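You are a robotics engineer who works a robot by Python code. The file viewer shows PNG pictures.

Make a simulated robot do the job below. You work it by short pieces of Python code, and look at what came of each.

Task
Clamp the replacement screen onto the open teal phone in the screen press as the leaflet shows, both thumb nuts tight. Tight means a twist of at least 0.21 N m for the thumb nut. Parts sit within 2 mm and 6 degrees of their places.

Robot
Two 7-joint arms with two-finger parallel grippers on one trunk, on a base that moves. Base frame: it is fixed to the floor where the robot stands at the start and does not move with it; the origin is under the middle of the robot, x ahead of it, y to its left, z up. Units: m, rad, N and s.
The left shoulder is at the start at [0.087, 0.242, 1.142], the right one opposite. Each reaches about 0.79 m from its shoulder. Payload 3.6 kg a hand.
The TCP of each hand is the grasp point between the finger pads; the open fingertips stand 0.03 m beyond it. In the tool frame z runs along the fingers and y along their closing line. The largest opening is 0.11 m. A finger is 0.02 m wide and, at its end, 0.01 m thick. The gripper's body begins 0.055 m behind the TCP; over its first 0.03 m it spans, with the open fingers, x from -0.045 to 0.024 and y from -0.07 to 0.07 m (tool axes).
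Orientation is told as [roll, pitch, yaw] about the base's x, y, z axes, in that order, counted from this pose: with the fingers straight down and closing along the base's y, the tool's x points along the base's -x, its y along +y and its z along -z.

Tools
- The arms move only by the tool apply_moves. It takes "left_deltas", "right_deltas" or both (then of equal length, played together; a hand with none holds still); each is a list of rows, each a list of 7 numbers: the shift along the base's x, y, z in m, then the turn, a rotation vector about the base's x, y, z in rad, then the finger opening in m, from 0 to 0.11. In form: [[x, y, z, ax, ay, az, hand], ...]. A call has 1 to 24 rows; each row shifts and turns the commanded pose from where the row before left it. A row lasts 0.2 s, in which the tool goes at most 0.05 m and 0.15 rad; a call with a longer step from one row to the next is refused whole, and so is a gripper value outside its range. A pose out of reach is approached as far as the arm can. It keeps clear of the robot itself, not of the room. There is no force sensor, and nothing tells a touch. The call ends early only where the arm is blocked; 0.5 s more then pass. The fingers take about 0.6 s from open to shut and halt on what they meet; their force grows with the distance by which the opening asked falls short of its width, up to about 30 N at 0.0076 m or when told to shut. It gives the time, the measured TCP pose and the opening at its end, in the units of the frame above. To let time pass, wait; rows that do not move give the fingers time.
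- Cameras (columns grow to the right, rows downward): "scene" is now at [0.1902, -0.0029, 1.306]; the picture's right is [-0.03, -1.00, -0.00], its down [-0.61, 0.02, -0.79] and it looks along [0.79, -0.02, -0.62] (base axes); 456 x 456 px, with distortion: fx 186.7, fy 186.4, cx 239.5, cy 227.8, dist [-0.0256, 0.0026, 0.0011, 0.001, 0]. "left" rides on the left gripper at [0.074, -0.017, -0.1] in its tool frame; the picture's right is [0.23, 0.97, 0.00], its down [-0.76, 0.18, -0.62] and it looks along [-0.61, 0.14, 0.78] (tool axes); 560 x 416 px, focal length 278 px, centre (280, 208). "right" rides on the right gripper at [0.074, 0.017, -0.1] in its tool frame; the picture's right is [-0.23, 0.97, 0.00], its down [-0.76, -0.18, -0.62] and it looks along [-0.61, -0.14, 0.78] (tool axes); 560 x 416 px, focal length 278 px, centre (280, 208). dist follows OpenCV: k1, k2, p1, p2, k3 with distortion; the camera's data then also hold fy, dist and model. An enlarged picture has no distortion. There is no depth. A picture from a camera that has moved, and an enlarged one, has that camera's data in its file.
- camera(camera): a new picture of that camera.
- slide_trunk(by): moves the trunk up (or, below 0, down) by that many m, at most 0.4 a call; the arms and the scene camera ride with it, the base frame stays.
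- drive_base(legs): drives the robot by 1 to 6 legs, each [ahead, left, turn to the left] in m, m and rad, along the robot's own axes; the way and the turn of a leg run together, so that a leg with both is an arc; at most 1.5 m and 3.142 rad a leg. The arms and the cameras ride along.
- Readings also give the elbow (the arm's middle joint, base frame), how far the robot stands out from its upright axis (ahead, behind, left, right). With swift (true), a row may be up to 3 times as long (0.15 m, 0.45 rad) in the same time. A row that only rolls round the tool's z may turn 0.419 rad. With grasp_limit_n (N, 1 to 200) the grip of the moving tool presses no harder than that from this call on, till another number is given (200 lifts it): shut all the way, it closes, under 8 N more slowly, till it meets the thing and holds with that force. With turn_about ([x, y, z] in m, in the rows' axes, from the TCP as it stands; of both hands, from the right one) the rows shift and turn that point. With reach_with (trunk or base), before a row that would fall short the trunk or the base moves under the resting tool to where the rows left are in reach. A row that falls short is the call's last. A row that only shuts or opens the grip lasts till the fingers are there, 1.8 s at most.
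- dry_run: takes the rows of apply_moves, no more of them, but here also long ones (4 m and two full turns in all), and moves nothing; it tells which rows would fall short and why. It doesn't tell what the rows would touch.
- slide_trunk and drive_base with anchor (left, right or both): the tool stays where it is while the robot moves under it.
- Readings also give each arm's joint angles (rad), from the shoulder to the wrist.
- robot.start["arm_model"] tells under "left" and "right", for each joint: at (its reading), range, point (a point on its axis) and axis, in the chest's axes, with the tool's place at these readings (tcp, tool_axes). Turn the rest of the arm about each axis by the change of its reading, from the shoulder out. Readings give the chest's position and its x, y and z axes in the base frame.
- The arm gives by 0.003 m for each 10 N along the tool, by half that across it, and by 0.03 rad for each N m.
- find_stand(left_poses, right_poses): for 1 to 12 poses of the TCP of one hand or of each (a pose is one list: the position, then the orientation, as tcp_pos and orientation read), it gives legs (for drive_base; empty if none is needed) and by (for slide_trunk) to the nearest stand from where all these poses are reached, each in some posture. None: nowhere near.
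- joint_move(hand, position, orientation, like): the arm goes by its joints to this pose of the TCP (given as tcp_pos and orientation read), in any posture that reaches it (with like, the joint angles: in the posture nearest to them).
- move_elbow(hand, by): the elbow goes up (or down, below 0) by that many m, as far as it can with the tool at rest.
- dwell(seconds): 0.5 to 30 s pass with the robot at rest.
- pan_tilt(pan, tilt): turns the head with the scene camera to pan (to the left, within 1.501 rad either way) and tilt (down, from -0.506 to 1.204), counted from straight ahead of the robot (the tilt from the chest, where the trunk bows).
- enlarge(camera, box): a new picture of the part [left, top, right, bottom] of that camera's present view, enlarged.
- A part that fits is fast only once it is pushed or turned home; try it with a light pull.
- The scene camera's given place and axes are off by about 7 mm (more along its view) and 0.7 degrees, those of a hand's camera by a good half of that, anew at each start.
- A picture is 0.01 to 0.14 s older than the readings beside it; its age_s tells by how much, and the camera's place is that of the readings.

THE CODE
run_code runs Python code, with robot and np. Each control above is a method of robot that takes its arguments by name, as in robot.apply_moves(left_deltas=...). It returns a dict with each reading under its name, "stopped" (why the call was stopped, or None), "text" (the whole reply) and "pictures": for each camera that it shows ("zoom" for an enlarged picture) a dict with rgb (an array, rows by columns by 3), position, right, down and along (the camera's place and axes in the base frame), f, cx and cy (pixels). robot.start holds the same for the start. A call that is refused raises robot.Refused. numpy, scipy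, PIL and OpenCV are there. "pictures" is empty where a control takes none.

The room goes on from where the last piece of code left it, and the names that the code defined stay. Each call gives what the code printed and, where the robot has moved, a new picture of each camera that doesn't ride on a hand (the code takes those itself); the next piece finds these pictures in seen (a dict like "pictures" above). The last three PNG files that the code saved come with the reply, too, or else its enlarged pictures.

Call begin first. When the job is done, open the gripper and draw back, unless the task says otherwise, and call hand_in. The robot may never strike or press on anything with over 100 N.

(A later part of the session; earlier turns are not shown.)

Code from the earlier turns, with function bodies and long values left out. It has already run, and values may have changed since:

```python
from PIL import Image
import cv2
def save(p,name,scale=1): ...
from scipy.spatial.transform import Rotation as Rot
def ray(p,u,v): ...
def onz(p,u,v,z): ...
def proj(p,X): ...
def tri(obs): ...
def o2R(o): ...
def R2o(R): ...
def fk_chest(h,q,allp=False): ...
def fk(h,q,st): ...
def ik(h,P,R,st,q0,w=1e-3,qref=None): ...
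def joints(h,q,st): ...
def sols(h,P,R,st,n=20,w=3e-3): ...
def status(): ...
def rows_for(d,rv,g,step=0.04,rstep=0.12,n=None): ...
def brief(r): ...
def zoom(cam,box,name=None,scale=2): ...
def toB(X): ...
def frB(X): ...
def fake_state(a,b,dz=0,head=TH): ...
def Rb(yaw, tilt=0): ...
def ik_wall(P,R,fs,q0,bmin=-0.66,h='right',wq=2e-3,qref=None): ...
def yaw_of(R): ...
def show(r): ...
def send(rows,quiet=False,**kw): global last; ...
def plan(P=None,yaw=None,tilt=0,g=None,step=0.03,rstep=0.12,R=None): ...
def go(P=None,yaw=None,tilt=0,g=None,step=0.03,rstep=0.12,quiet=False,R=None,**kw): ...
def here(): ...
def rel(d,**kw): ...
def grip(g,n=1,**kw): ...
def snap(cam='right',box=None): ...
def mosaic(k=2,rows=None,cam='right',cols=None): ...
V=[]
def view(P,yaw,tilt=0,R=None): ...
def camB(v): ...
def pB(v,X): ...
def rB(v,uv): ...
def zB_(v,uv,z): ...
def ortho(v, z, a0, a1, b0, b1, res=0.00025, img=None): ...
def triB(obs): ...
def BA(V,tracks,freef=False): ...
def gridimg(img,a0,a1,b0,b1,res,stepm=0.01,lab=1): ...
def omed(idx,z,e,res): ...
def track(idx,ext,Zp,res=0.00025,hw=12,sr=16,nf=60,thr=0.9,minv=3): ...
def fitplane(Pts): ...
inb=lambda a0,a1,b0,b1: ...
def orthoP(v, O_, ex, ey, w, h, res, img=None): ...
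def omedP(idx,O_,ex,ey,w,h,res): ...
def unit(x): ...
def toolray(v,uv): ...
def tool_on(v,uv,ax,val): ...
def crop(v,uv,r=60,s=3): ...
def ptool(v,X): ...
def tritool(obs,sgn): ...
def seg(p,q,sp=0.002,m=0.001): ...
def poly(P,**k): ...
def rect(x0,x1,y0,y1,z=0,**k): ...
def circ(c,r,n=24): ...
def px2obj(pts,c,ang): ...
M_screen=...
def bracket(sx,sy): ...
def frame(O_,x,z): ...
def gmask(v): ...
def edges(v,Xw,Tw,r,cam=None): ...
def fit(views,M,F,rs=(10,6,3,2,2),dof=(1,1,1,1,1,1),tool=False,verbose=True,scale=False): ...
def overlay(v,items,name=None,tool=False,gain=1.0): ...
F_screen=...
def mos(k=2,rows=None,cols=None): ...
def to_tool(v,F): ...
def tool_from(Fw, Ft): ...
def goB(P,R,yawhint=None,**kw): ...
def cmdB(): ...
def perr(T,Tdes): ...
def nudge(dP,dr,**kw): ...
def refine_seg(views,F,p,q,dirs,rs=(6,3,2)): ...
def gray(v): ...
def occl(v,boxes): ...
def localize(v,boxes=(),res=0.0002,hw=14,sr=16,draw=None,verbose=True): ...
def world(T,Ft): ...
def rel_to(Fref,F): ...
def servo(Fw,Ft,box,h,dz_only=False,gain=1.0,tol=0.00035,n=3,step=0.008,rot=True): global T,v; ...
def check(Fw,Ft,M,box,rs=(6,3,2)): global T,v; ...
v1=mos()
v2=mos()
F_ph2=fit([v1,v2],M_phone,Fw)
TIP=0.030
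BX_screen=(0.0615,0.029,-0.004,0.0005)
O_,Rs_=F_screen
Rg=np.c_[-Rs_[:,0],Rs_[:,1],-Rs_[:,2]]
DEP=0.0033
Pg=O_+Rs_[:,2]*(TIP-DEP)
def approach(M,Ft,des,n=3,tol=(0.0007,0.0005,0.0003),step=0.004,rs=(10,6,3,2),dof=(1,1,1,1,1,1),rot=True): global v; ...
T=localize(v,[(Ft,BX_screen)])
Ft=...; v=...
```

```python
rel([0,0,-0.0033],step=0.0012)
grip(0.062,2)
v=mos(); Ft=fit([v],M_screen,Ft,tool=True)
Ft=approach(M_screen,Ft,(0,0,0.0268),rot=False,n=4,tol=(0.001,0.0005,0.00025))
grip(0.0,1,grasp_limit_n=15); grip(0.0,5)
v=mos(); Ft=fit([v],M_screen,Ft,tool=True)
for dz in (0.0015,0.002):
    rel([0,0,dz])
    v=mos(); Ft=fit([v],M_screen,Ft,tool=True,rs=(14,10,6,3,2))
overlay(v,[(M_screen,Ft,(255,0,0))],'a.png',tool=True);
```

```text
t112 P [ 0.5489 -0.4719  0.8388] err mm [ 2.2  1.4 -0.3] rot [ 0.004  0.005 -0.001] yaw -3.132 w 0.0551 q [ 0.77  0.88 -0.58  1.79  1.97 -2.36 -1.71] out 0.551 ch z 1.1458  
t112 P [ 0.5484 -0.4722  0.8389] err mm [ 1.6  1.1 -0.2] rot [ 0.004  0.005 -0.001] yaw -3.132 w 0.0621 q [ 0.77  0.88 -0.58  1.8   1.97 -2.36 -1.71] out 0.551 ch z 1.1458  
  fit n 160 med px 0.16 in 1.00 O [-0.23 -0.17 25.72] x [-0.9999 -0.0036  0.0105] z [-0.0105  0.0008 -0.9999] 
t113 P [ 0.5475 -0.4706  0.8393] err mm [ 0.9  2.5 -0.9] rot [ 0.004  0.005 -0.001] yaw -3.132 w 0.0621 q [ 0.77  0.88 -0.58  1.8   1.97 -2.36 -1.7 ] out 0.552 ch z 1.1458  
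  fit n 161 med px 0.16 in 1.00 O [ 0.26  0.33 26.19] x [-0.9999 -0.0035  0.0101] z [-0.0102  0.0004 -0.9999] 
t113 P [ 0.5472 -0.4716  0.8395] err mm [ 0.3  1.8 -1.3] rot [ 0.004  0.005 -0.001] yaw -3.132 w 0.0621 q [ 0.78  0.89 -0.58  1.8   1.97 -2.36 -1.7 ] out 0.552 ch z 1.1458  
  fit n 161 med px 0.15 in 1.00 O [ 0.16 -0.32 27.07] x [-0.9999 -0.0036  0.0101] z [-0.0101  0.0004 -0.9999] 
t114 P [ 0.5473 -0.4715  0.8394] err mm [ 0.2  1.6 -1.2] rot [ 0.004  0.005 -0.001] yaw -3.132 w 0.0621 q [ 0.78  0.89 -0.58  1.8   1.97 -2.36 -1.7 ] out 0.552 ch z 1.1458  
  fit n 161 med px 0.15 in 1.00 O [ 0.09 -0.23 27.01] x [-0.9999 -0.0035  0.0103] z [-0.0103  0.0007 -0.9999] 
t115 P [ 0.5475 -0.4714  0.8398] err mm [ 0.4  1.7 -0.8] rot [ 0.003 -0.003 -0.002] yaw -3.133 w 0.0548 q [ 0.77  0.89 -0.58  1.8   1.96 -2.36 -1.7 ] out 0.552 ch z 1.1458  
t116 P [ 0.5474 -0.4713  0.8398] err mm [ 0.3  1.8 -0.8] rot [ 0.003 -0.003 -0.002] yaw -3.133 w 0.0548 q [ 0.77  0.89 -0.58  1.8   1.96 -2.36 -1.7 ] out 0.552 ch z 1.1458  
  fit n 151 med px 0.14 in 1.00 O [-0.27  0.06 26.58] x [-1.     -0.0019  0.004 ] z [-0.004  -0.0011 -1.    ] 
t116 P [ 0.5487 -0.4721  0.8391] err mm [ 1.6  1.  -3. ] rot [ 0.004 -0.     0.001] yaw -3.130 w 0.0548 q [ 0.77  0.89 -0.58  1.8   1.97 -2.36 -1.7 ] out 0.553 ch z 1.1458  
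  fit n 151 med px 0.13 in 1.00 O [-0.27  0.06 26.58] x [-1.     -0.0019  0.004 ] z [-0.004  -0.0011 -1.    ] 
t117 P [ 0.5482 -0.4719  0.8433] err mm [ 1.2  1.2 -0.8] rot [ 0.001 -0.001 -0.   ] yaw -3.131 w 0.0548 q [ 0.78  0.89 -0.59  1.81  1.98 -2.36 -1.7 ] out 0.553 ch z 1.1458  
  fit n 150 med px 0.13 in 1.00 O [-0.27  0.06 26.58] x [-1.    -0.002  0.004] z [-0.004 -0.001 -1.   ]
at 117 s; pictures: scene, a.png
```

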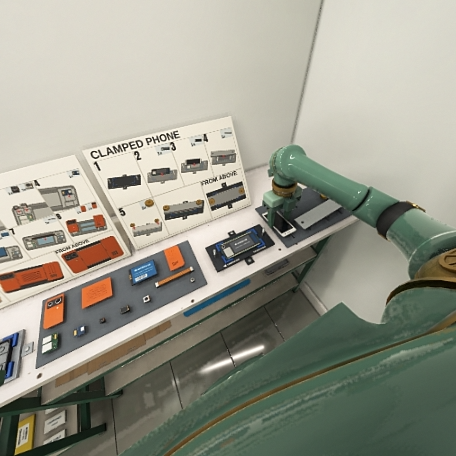

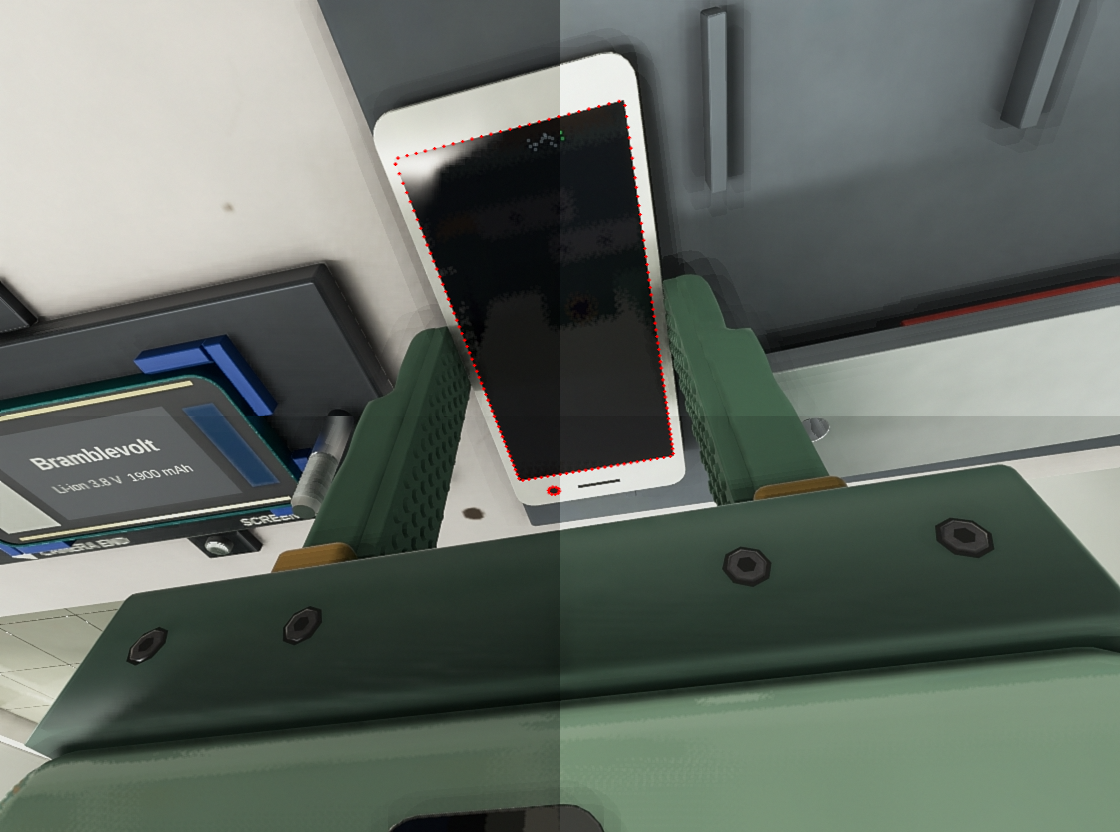

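```python
Ft_screen=Ft
rel([0,0,0.055],step=0.012)
go((0.535,-0.37,0.897),np.pi/2+0.5,step=0.015,rstep=0.09)
F_ph2=frame(F_ph2[0],F_ph2[1][:,0],(0,0,1))
Fs=(F_ph2[0]+[0,0,0.003],F_ph2[1])
Pd,Rd=tool_from(Fs,Ft_screen)
goB(Pd+[0,0,0.048],Rd,step=0.015,rstep=0.09)
v=mos(); Ft=fit([v],M_screen,Ft_screen,tool=True); T=localize(v,[(Ft,BX_screen)]); print(rel_to(Fs,world(T,Ft)))
overlay(v,[(M_screen,Ft,(255,0,0))],'a.png',tool=True)
# rim of the phone
for zz in (0.0005,0.001,0.0015):
    out=[]
    for vv in (v1,v2):
        row=[]
        for p,q,k in [((-.05,.0288,zz),(.05,.0288,zz),1),((-.05,-.0288,zz),(.05,-.0288,zz),1),((.0615,-.02,zz),(.0615,.02,zz),0),((-.0615,-.02,zz),(-.0615,.02,zz),0)]:
            M=seg(p,q,0.001); s=np.linspace(-.002,.002,81); prof=[]
            for o in s:
                Pq=M[:,:3].copy(); Pq[:,k]+=o; uv=pB(vv,F_ph2[0]+Pq@F_ph2[1].T).astype(np.float32)
                c=cv2.remap(vv['rgb'].astype(np.float32),uv[:,0:1],uv[:,1:2],cv2.INTER_LINEAR)[:,0]; prof.append(np.median(c[:,1]-c[:,0]))
            prof=np.array(prof); w_=np.clip(prof-prof.max()*0.7,0,None); row.append((p[k]+(s*w_).sum()/max(w_.sum(),1e-9))*1e3)
        out.append(np.round(row,2))
    print(zz,out)
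```

```text
t118 P [ 0.5482 -0.4721  0.8995] err mm [1.1 1.  0.4] rot [ 0.002 -0.001 -0.   ] yaw -3.131 w 0.0548 q [ 0.96  0.98 -0.69  1.86  2.2  -2.44 -1.56] out 0.568 ch z 1.1458  
t121 P [ 0.5358 -0.3679  0.8956] err mm [ 0.8  2.1 -1.4] rot [-0.    -0.004 -0.005] yaw 2.066 w 0.0548 q [ 1.15  0.87 -1.    2.03  2.07 -2.26 -0.25] out 0.54 ch z 1.1458  
t123 P [ 0.5306 -0.3139  0.8932] err mm [ 1.2  0.1 -0.9] rot [-0.001 -0.001 -0.003] yaw 1.561 w 0.0548 q [ 1.27  0.76 -1.18  2.03  2.04 -2.18  0.37] out 0.51 ch z 1.1458  
  fit n 146 med px 0.09 in 1.00 O [-0.25  0.08 26.55] x [-1.     -0.0019  0.0038] z [-0.0038  0.0003 -1.    ] 
  loc n 30 med 0.15 corr [ 0.03  0.55 -0.04  1.05 -0.63  0.23] P [ 530.04 -313.35  893.63]
(array([ 0.5802, -0.639 , 47.5172]), array([-0.0029, -0.0003, -0.0025]))
0.0005 [array([ 28.88, -28.95,  61.87, -61.5 ]), array([ 28.99, -28.81,  61.77, -61.61])]
0.001 [array([ 28.84, -28.82,  61.48, -61.53]), array([ 28.76, -28.9 ,  61.57, -61.52])]
0.0015 [array([ 28.81, -28.68,  61.08, -61.56]), array([ 28.52, -28.99,  61.36, -61.42])]
at 123 s; pictures: scene, a.png
```

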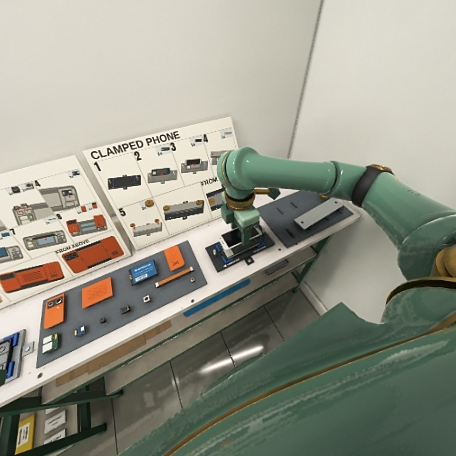

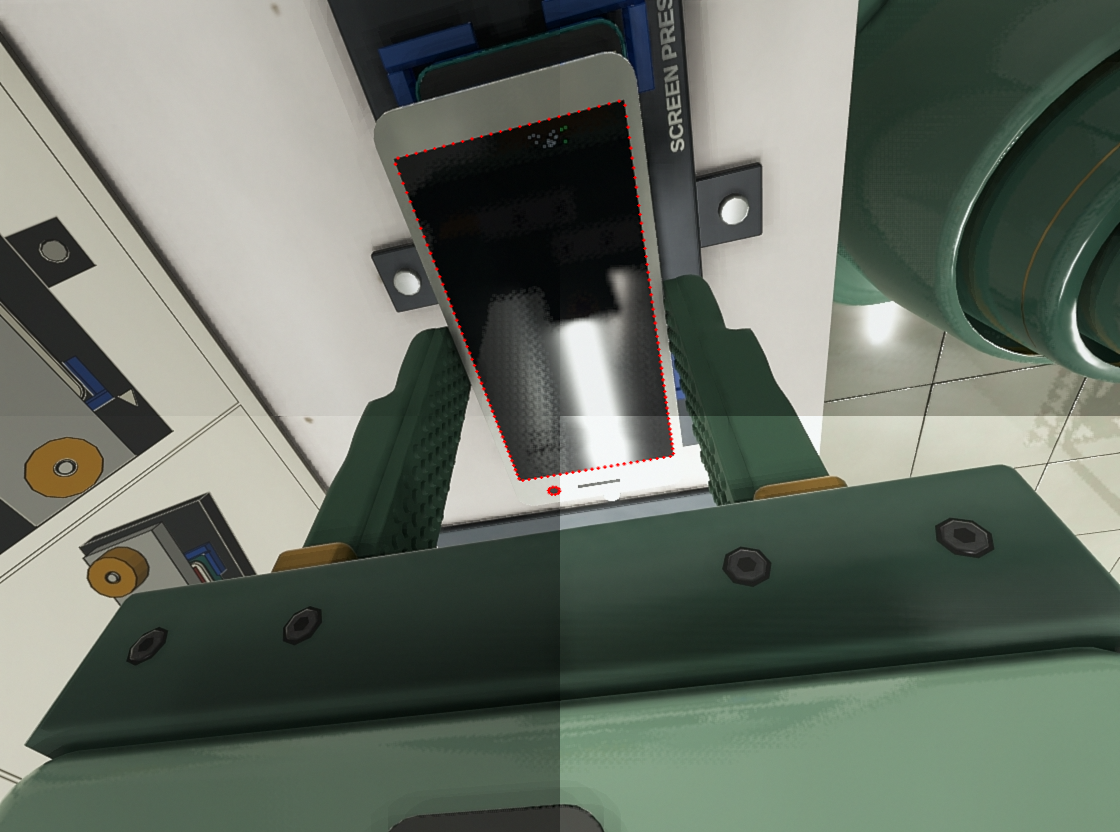

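```python
vs=[V[i] for i in (0,2,3,4,8,9,10,11,12,13)]
Fx=fit(vs,M_screen,F_screen,rs=(2,2),scale=True)
for i in (9,10,11,12,13):
    Fx=fit([V[i]],M_screen,F_screen,rs=(2,2),verbose=False); print(i,np.round(rel_to(F_screen,Fx)[0],2))
Ft_screen=(Ft[0]+np.array([-0.00015,-0.00004,0.0003]),Ft[1])
servo(Fs,Ft_screen,BX_screen,0.012,n=1)
servo(Fs,Ft_screen,BX_screen,0.004,n=4,gain=0.7,tol=0.00025,step=0.003,rot=False)
save(v,'a.png')
```

```text
fit n 1136 med px 0.13 in 0.98 O [ 545.75 -472.19  812.74] x [-0.9968 -0.0065  0.0791] z [0.0791 0.0013 0.9969] sc 1.0042
9 [-0.45  0.02  1.12]
10 [0.05 0.27 0.81]
11 [ 0.44 -0.14  1.11]
12 [0.39 0.2  1.17]
13 [-0.07  0.17  0.04]
  loc n 30 med 0.15 corr [ 0.03  0.55 -0.04  1.02 -0.6   0.24] P [ 530.05 -313.35  893.63]
  obj rel mm [ 0.73 -0.68 47.22] rot [-0.0029 -0.0002 -0.0025]
t124 P [ 0.5298 -0.314   0.8587] err mm [ 1.   0.6 -0.2] rot [ 0.001 -0.004 -0.002] yaw 1.564 w 0.0548 q [ 1.16  0.75 -1.15  2.    1.92 -2.15  0.31] out 0.506 ch z 1.1451  
  loc n 26 med 0.26 corr [ 0.24  0.81  0.69 -0.4   0.26 -0.81] P [ 529.53 -313.53  859.5 ]
  obj rel mm [ 0.56 -0.15 13.08] rot [-0.002  -0.0008 -0.0006]
  loc n 26 med 0.26 corr [ 0.24  0.81  0.68 -0.37  0.26 -0.83] P [ 529.53 -313.53  859.49]
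  obj rel mm [ 0.56 -0.15 13.08] rot [-0.002  -0.0008 -0.0006]
t125 P [ 0.5283 -0.3131  0.8491] err mm [-0.4  1.9 -0.7] rot [ 0.002 -0.003 -0.007] yaw 1.560 w 0.0548 q [ 1.13  0.75 -1.14  2.    1.88 -2.13  0.29] out 0.506 ch z 1.1451  
  loc n 25 med 0.25 corr [ 0.72 -0.41 -0.58 -0.81 -0.63  1.79] P [ 529.25 -314.51  848.89]
  obj rel mm [-0.4   0.13  2.48] rot [-0.0019 -0.0014 -0.002 ]
t126 P [ 0.5283 -0.3142  0.8523] err mm [-0.6  0.5  0.9] rot [ 0.002 -0.003 -0.009] yaw 1.560 w 0.0548 q [ 1.14  0.75 -1.15  2.    1.89 -2.13  0.29] out 0.506 ch z 1.1452  
  loc n 24 med 0.26 corr [ 0.72  0.32 -1.26 -0.52 -0.44  1.95] P [ 529.3  -314.16  850.57]
  obj rel mm [-0.04  0.08  4.16] rot [-0.0017 -0.0017 -0.0018]
at 126 s; pictures: scene, a.png
```

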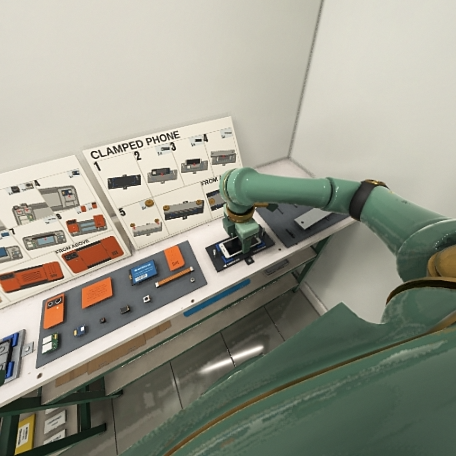

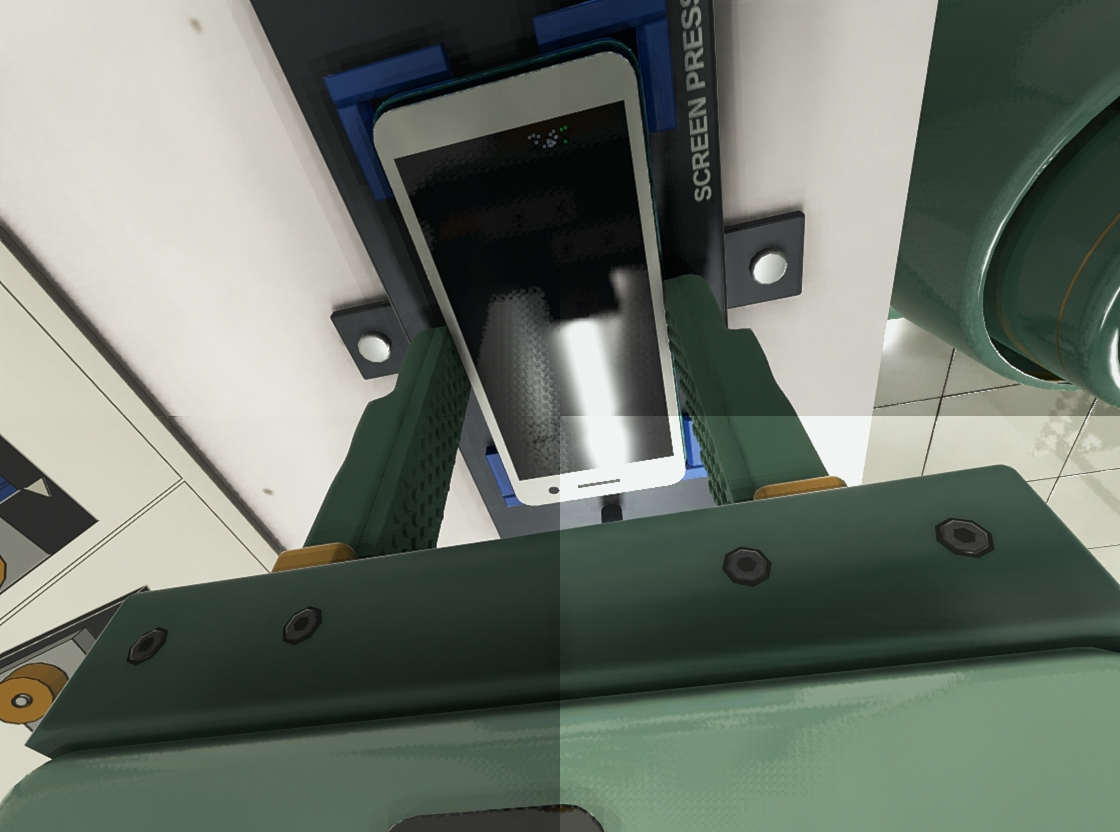

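```python
M_screen[:,:3]*=1.004
Ft_screen=fit([v],M_screen,Ft_screen,tool=True,rs=(3,2,2))
rel([0,0,-0.002],step=0.001); e,r_,F=check(Fs,Ft_screen,M_screen,BX_screen)
for i in range(3):
    if np.abs(e[:2]).max()<0.25: break
    rel(-(Fs[1]@np.r_[e[:2],0])*0.7e-3); e,r_,F=check(Fs,Ft_screen,M_screen,BX_screen)
rel([0,0,-0.001],step=0.0005); e,r_,F=check(Fs,Ft_screen,M_screen,BX_screen)
save(v,'a.png')
```

```text
fit n 148 med px 0.11 in 1.00 O [-0.56  0.01 27.06] x [-1.     -0.0019  0.0036] z [-0.0036  0.0003 -1.    ] 
t127 P [ 0.5296 -0.3144  0.8485] err mm [ 0.8  0.3 -0.9] rot [ 0.002 -0.003 -0.009] yaw 1.560 w 0.0548 q [ 1.13  0.75 -1.14  2.    1.88 -2.13  0.28] out 0.506 ch z 1.1451  
  obj rel mm [-0.49 -0.03  2.09] rot [-0.002  -0.0016 -0.0017] | in-hand shift [ 0.    0.   -0.01] [-0.0005  0.0001 -0.0001] | tcp-cmd z -0.65
t127 P [ 0.5292 -0.3136  0.8487] err mm [ 0.3  0.8 -0.7] rot [ 0.002 -0.003 -0.009] yaw 1.560 w 0.0548 q [ 1.13  0.74 -1.15  2.    1.88 -2.13  0.29] out 0.505 ch z 1.1452  
  obj rel mm [ 0.95 -0.03  2.61] rot [-0.0015 -0.0018 -0.0014] | in-hand shift [-0.  0. -0.] [-0.0001  0.     -0.    ] | tcp-cmd z -0.13
t128 P [ 0.5285 -0.3154  0.8483] err mm [-0.4 -0.4 -1.1] rot [ 0.002 -0.003 -0.009] yaw 1.560 w 0.0548 q [ 1.13  0.75 -1.14  2.    1.88 -2.13  0.29] out 0.506 ch z 1.1452  
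  obj rel mm [-0.29  0.07  2.71] rot [-0.0016 -0.0022 -0.0016] | in-hand shift [ 0. -0. -0.] [-0.0002 -0.     -0.    ] | tcp-cmd z -0.03
t128 P [ 0.5289 -0.3155  0.8478] err mm [ 0.  -0.6 -1.6] rot [ 0.002 -0.003 -0.009] yaw 1.560 w 0.0548 q [ 1.13  0.75 -1.14  1.99  1.88 -2.13  0.28] out 0.506 ch z 1.1451  
  obj rel mm [-0.32 -0.41  2.22] rot [-0.0015 -0.0023 -0.0018] | in-hand shift [0. 0. 0.] [-0.  0. -0.] | tcp-cmd z -0.53
t129 P [ 0.5285 -0.3154  0.8479] err mm [-0.4 -0.6 -0.5] rot [-0.001 -0.003 -0.006] yaw 1.563 w 0.0548 q [ 1.13  0.75 -1.14  2.    1.88 -2.12  0.28] out 0.506 ch z 1.1451  
  obj rel mm [-0.48  0.25  0.99] rot [-0.0021 -0.0002 -0.0013] | in-hand shift [ 0.   -0.   -0.01] [-0.0006  0.0001 -0.0001] | tcp-cmd z -0.74
at 129 s; pictures: scene, a.png
```

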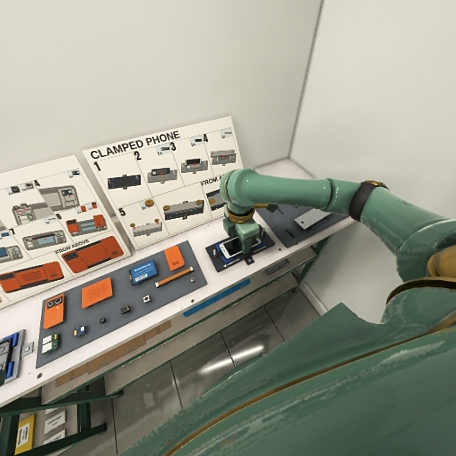

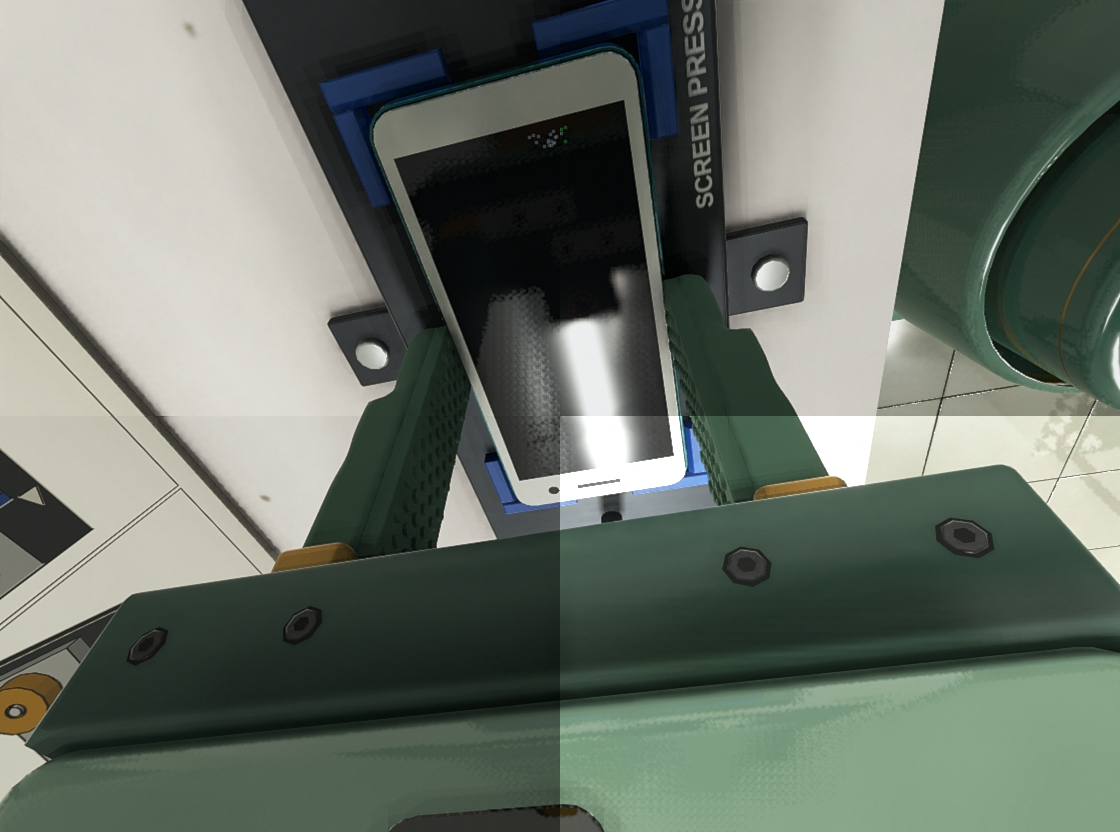

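```python
for i in range(5):
    d=-(Fs[1]@np.r_[e[:2],0])*0.5e-3; d[2]=-0.0003 if (e[2]>0.7 and i<3) else 0
    rel(d,quiet=True); e,r_,F=check(Fs,Ft_screen,M_screen,BX_screen)
    if np.abs(e[:2]).max()<0.3 and e[2]<1.1: break
save(v,'a.png')
```

```text
obj rel mm [-0.56 -0.07  0.61] rot [-0.0013 -0.0005 -0.0011] | in-hand shift [ 0. -0. -0.] [-0.0001 -0.      0.    ] | tcp-cmd z -0.83
  obj rel mm [ 0.48 -1.01  1.04] rot [-0.0013 -0.0008 -0.0013] | in-hand shift [-0.  0.  0.] [-0.0002  0.0001  0.    ] | tcp-cmd z -0.40
  obj rel mm [ 0.26 -0.15  0.63] rot [-0.0021 -0.0008 -0.0013] | in-hand shift [-0.  0.  0.] [-0.      0.0001 -0.    ] | tcp-cmd z -0.52
at 130 s; pictures: scene, a.png
```

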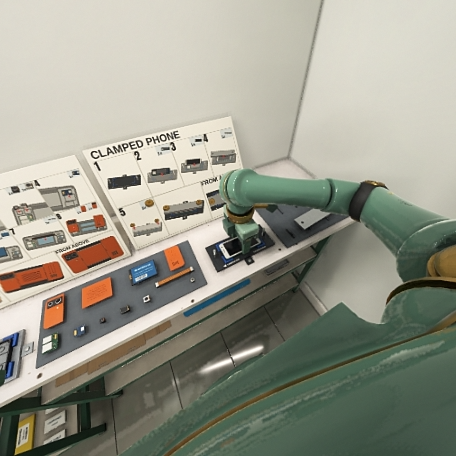

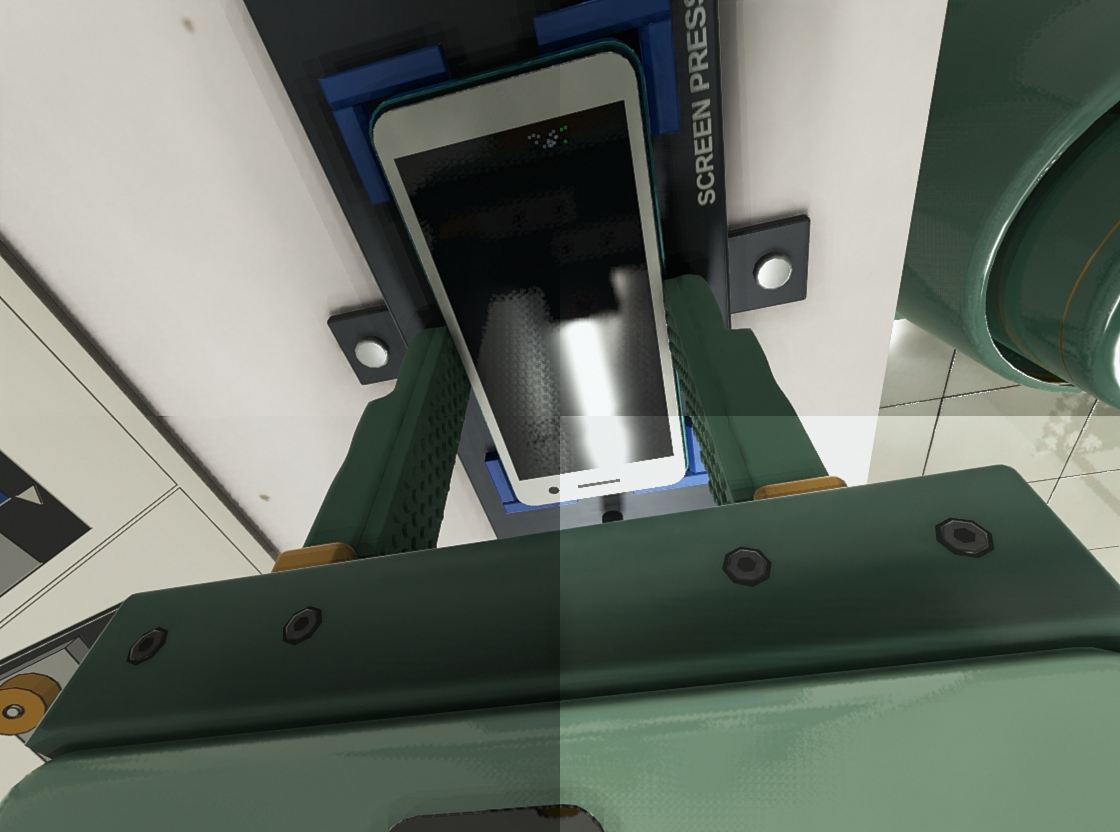

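```python
grip(0.066,2)
rel([0,0,0.05],step=0.01)
grip(0.11,1)
BX_both=(0.063,0.0305,-0.012,0.001)
v1=mos(); localize(v1,[(to_tool(v1,Fs),BX_both)])
go((0.505,-0.32,0.91),0)
v2=mos(); localize(v2,[(to_tool(v2,Fs),BX_both)])
F_sc2=fit([v1,v2],M_screen,Fs); print(rel_to(Fs,F_sc2))
save(v2,'a.png')
u=pB(v2,Fs[0]+Fs[1]@[0.05,0.025,0])[0]/2; save(snap('right',[u[0]-46,u[1]-35,u[0]+47,u[1]+35]),'b.png',2)
u=pB(v2,Fs[0]+Fs[1]@[-0.05,0.025,0])[0]/2; save(snap('right',[u[0]-46,u[1]-35,u[0]+47,u[1]+35]),'c.png',2)
```

```text
t131 P [ 0.5303 -0.3136  0.8468] err mm [ 1.8  0.9 -1. ] rot [ 0.    -0.004 -0.006] yaw 1.563 w 0.0662 q [ 1.13  0.74 -1.15  1.99  1.88 -2.12  0.28] out 0.505 ch z 1.1452  
t133 P [ 0.5296 -0.3162  0.8965] err mm [ 1.1 -1.6 -1.3] rot [ 0.    -0.004 -0.006] yaw 1.563 w 0.0662 q [ 1.28  0.77 -1.18  2.04  2.06 -2.19  0.38] out 0.51 ch z 1.1451  
t133 P [ 0.5291 -0.3162  0.8966] err mm [ 0.6 -1.7 -1.2] rot [ 0.    -0.003 -0.006] yaw 1.563 w 0.1102 q [ 1.28  0.77 -1.18  2.04  2.06 -2.19  0.38] out 0.511 ch z 1.1451  
  loc n 52 med 0.10 corr [ 0.63  1.09 -0.04  1.41  0.6  -0.5 ] P [ 529.43 -314.31  897.14]
t137 P [ 0.5043 -0.3185  0.9079] err mm [-0.7  1.5 -2.1] rot [-0.003 -0.001 -0.007] yaw -0.007 w 0.1102 q [ 1.5   0.85 -1.42  2.14  2.06 -1.99  1.94] out 0.523 ch z 1.1448  
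  loc n 63 med 0.11 corr [ 0.28  1.18  0.16 -0.75 -0.99  0.15] P [ 504.92 -318.06  909.11]
  fit n 313 med px 0.14 in 0.98 O [ 529.49 -313.3   819.01] x [ 0.0115  0.9999 -0.0037] z [-0.0033  0.0037  1.    ] 
(array([ 0.263 , -0.0917, -0.551 ]), array([-0.0034,  0.0037, -0.0026]))
at 137 s; pictures: scene, a.png, b.png, c.png
```

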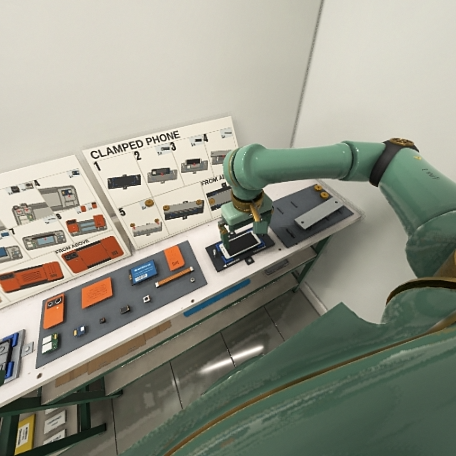

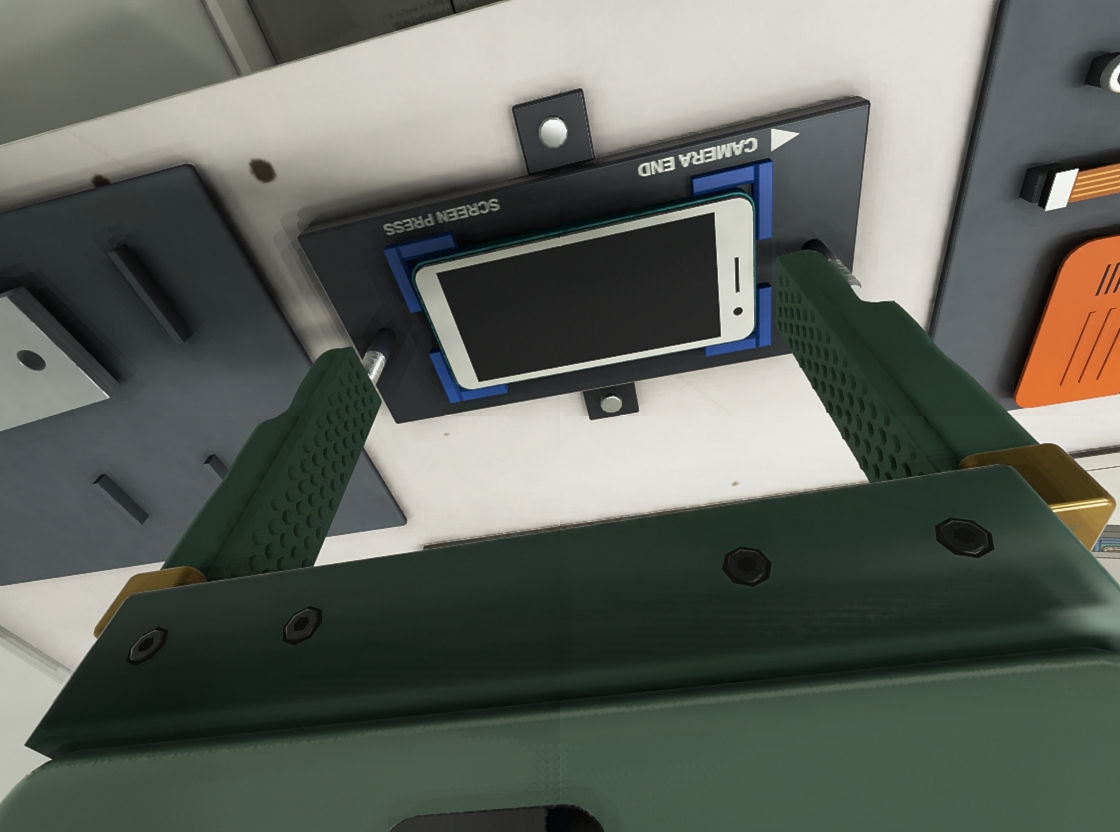

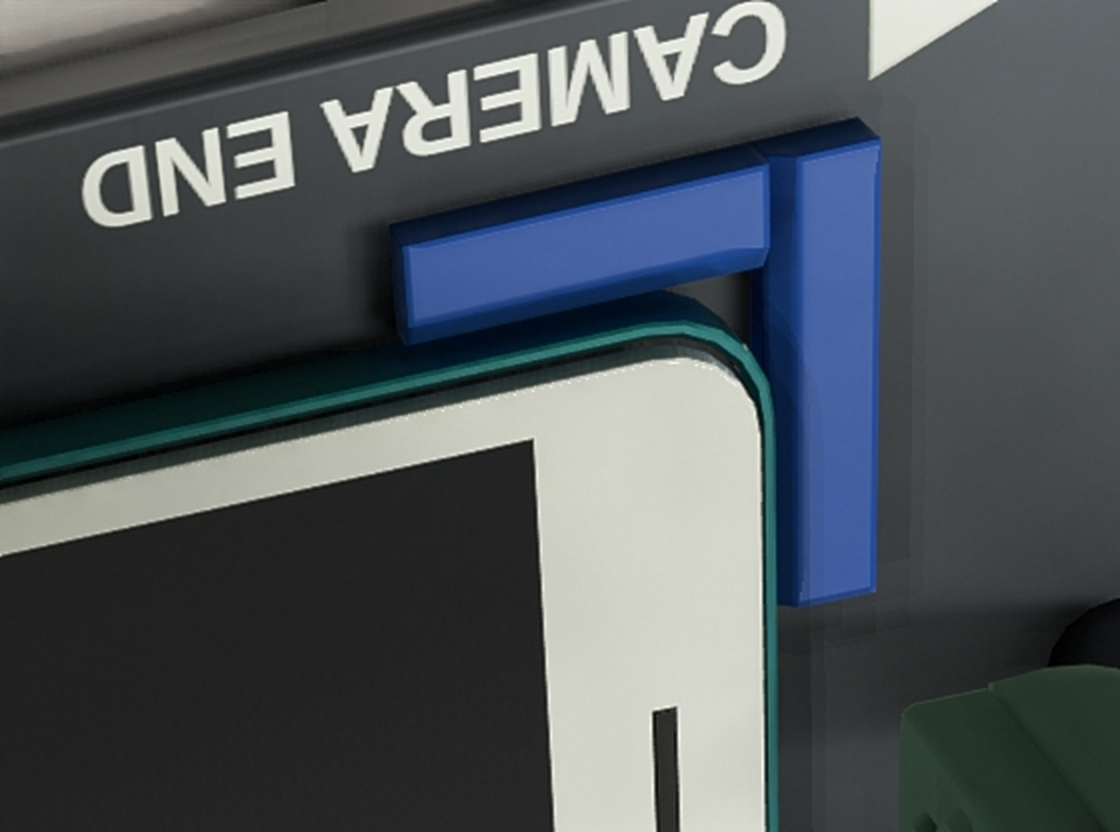

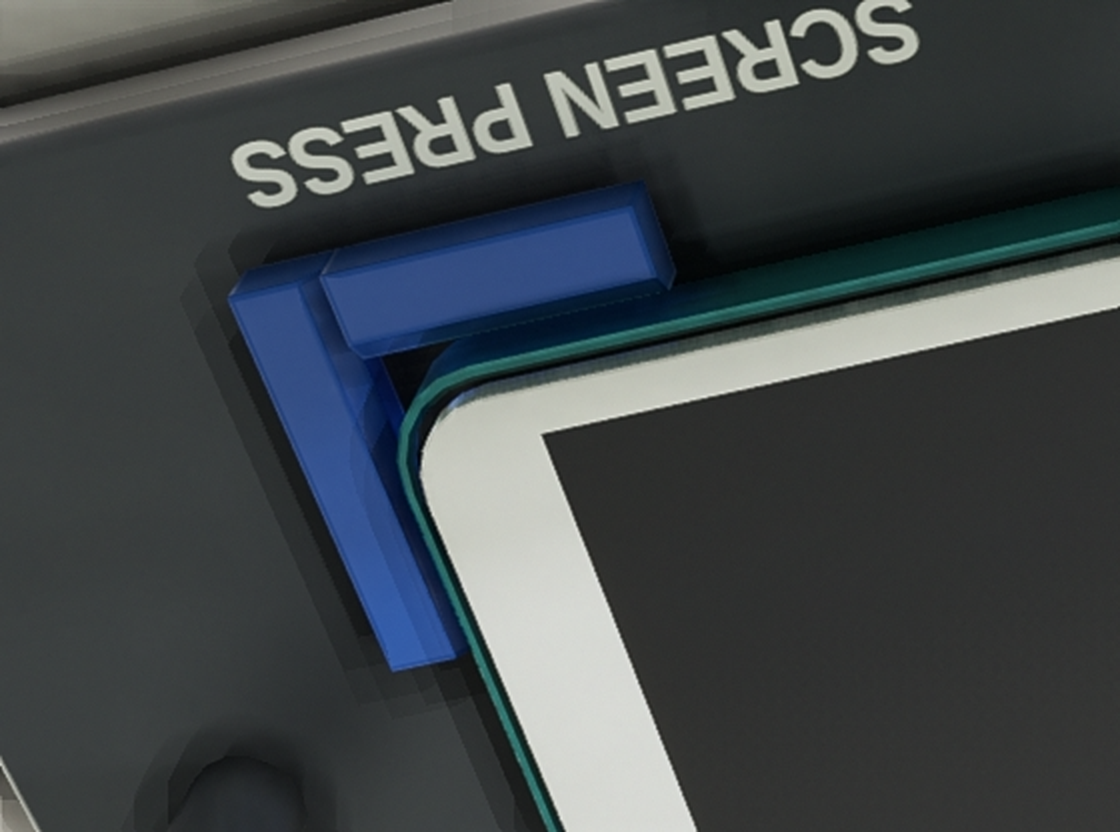

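```python
go((0.52,-0.47,0.93),0)
r=robot.move_elbow(hand='right',by=-0.08); last=r; show(r)
go((0.50,-0.60,0.92),0.0); va=mos()
go((0.51,-0.62,0.92),-np.pi/2); vb=mos()
h1=np.array([0.5107,-0.7056,0.8268]); h2=np.array([0.5005,-0.5373,0.8212])
F_plate=frame((h1+h2)/2,h1-h2,(0,0,1)); xx=unit(h1-h2); yy=unit(np.cross([0,0,1],xx)); F_plate=((h1+h2)/2,np.c_[xx,yy,np.cross(xx,yy)])
V2=[V[12],V[13],V[16],va,vb]
Image.fromarray(np.vstack([orthoP(v_,F_plate[0],xx,yy,0.22,0.07,0.00018) for v_ in (V[12],va,vb)])).save('a.png')
Image.fromarray(np.vstack([orthoP(v_,F_plate[0]+yy*s*0.0245-[0,0,0.008],xx,F_plate[1][:,2],0.22,0.04,0.00018) for v_,s in ((va,-1),(V[9],1),(V[12],-1),(V[2],-1))])).save('b.png')
save(vb,'c.png')
```

```text
t138 P [ 0.5205 -0.4689  0.9281] err mm [ 0.5  1.1 -1.9] rot [-0.002 -0.004 -0.003] yaw -0.003 w 0.1102 q [ 1.46  1.24 -1.3   2.05  2.12 -1.96  1.44] out 0.597 ch z 1.1448  
t140 P [ 0.5212 -0.4677  0.9283] err mm [ 1.2  2.3 -1.7] rot [-0.002 -0.001 -0.005] yaw -0.005 w 0.1102 q [ 0.89  1.06 -0.58  2.05  2.25 -2.45  1.69] out 0.584 ch z 1.1448  
t141 P [ 0.5006 -0.5991  0.9182] err mm [ 0.6  0.9 -1.8] rot [-0.002 -0.002 -0.003] yaw -0.003 w 0.1102 q [ 0.42  1.22 -0.07  1.87  2.14 -2.32  1.18] out 0.604 ch z 1.1446  
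t145 P [ 0.5104 -0.6192  0.9201] err mm [0.4 0.8 0.1] rot [-0.004  0.003 -0.005] yaw -1.576 w 0.1102 q [ 0.6   1.36 -0.35  1.78  2.09 -2.08  2.56] out 0.61 ch z 1.1452
at 145 s; pictures: scene, a.png, b.png, c.png
```

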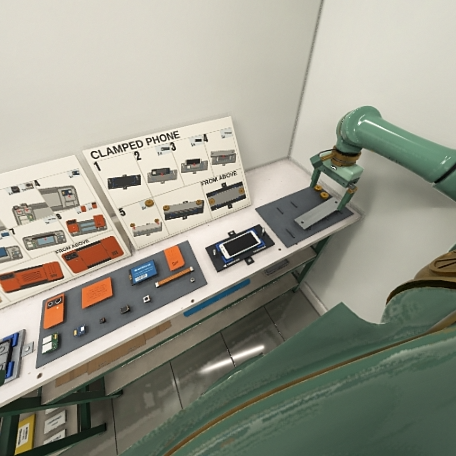

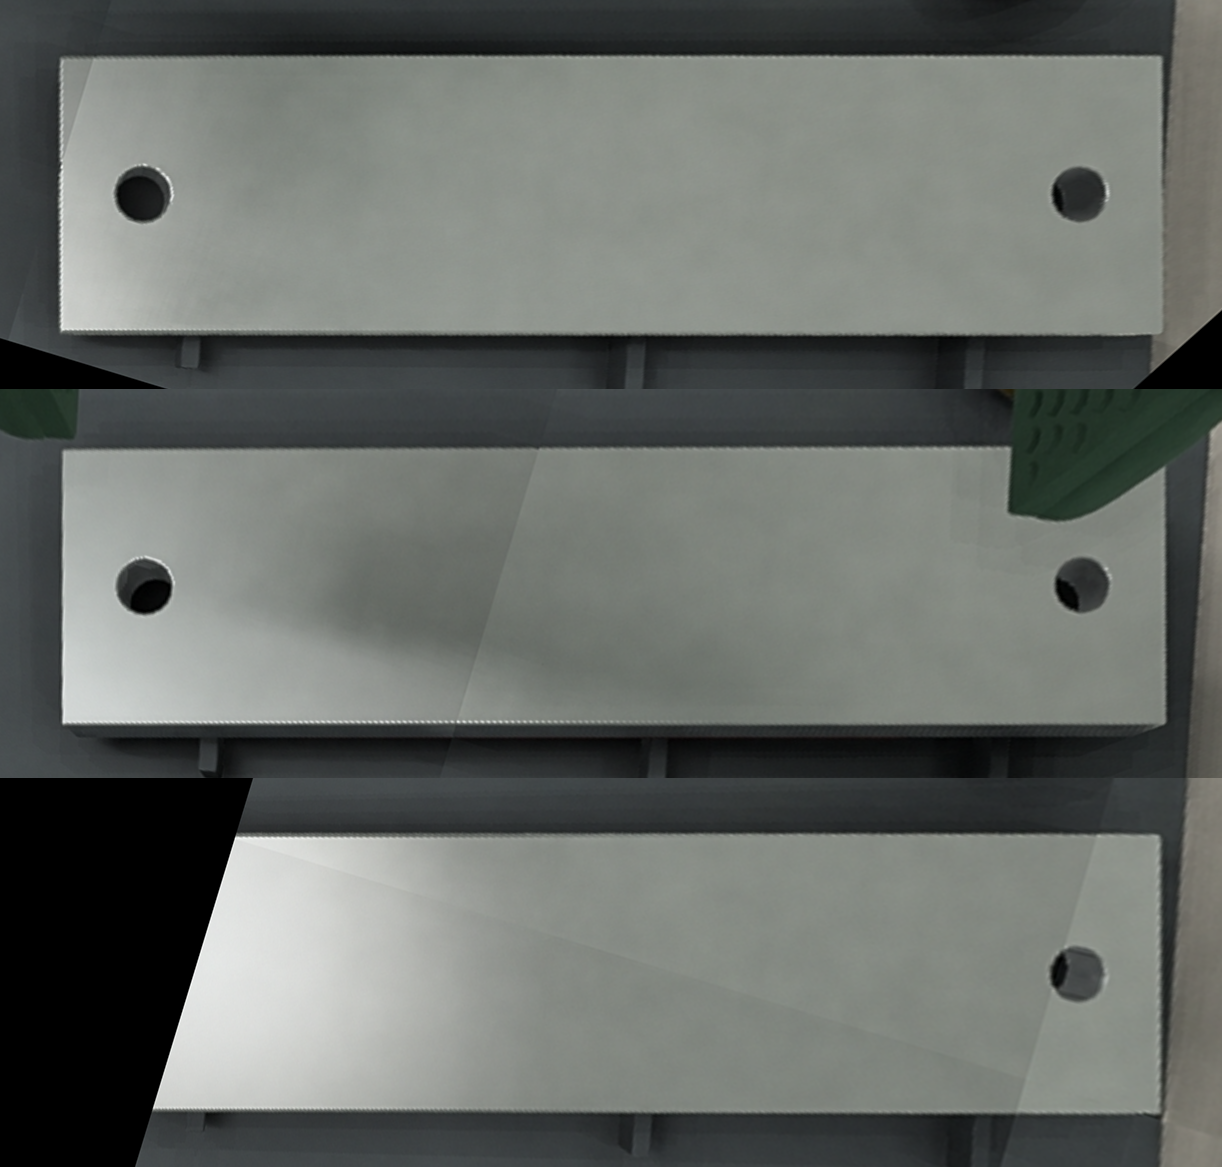

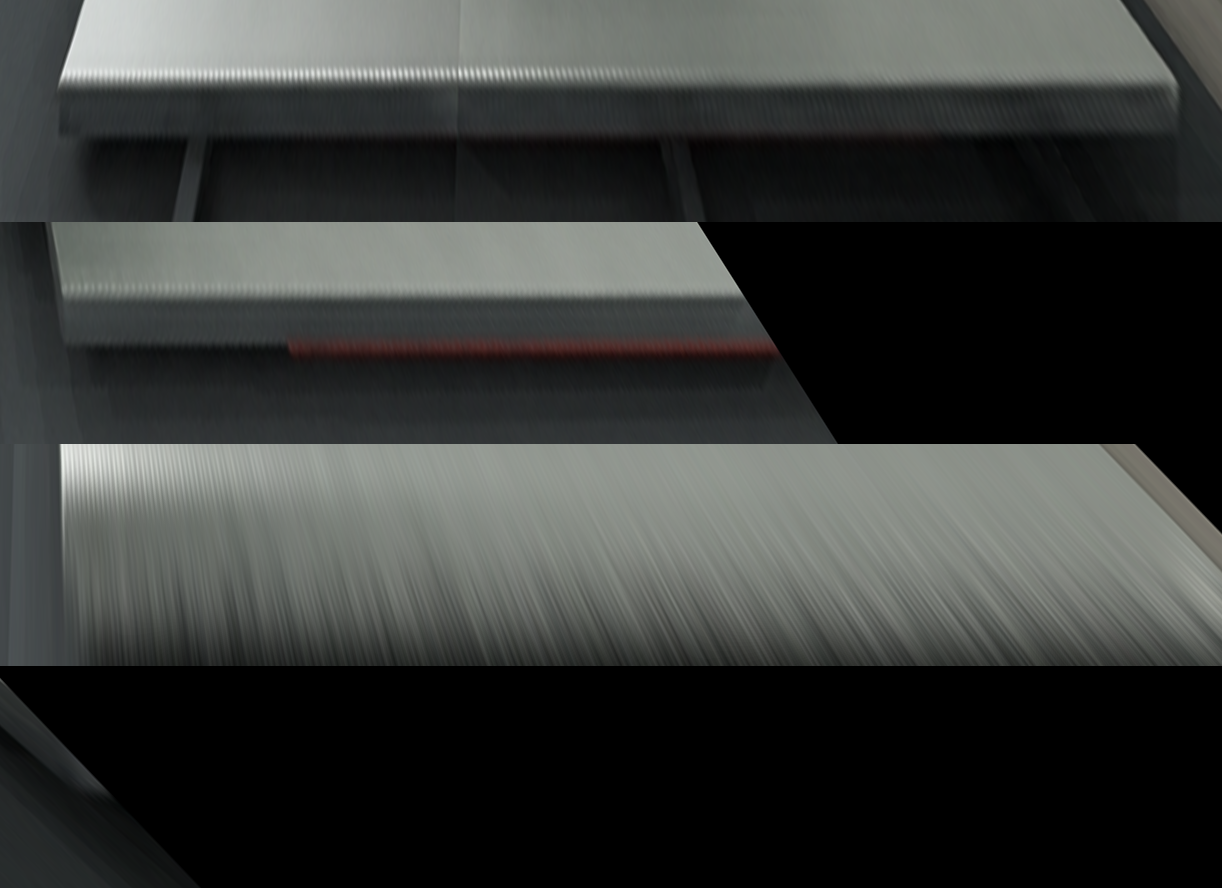

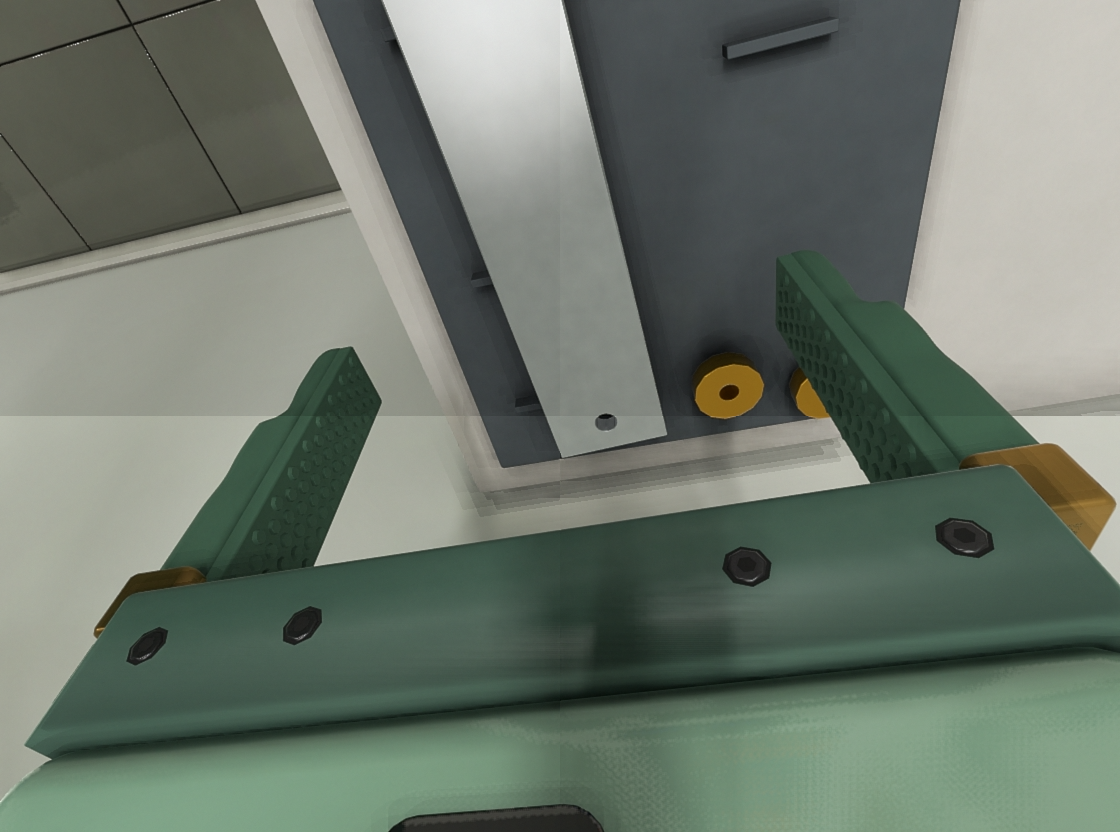

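```python
M_plate=np.vstack([rect(-.0992,.0992,-.0248,.0248,sp=0.003),circ((.0843,0,0),.005,24),circ((-.0843,0,0),.005,24)])
F_plate=fit([V[9],V[11],V[12],V[13],V[14],V[15],V[16]],M_plate,F_plate,rs=(3,2,2),scale=False)
Fx=fit([V[9],V[11],V[12],V[13],V[14],V[15],V[16]],M_plate,F_plate,rs=(2,2),scale=True)
BX_plate=(0.1,0.0255,-0.013,0.0005)
O_,Rp=F_plate
Rg=np.c_[-Rp[:,0],Rp[:,1],-Rp[:,2]]; Pg=O_+Rp[:,2]*(TIP-0.0078)
goB(Pg+Rp[:,2]*0.016,Rg,g=0.068,step=0.015)
v=mos(); Ft=fit([v],M_plate,to_tool(v,F_plate),tool=True,rs=(6,4,3,2))
overlay(v,[(M_plate,Ft,(255,0,0))],'a.png',tool=True);
```

```text
fit n 1010 med px 0.37 in 0.83 O [ 505.71 -621.33  824.22] x [ 0.0611 -0.9976  0.0325] z [-0.0018  0.0324  0.9995] 
  fit n 1011 med px 0.37 in 0.84 O [ 505.7  -621.39  824.16] x [ 0.0611 -0.9976  0.0318] z [-0.0031  0.0317  0.9995] sc 1.0007
t146 P [ 0.5069 -0.6205  0.8623] err mm [ 1.2 -0.4 -0.1] rot [-0.003  0.004 -0.005] yaw -1.514 w 0.0798 q [ 0.44  1.29 -0.3   1.77  1.9  -1.95  2.42] out 0.606 ch z 1.1452  
  fit n 92 med px 0.08 in 0.99 O [21.93  3.85 23.91] x [-0.9999  0.0028 -0.0159] z [ 0.0147  0.564  -0.8257]
at 146 s; pictures: scene, a.png
```

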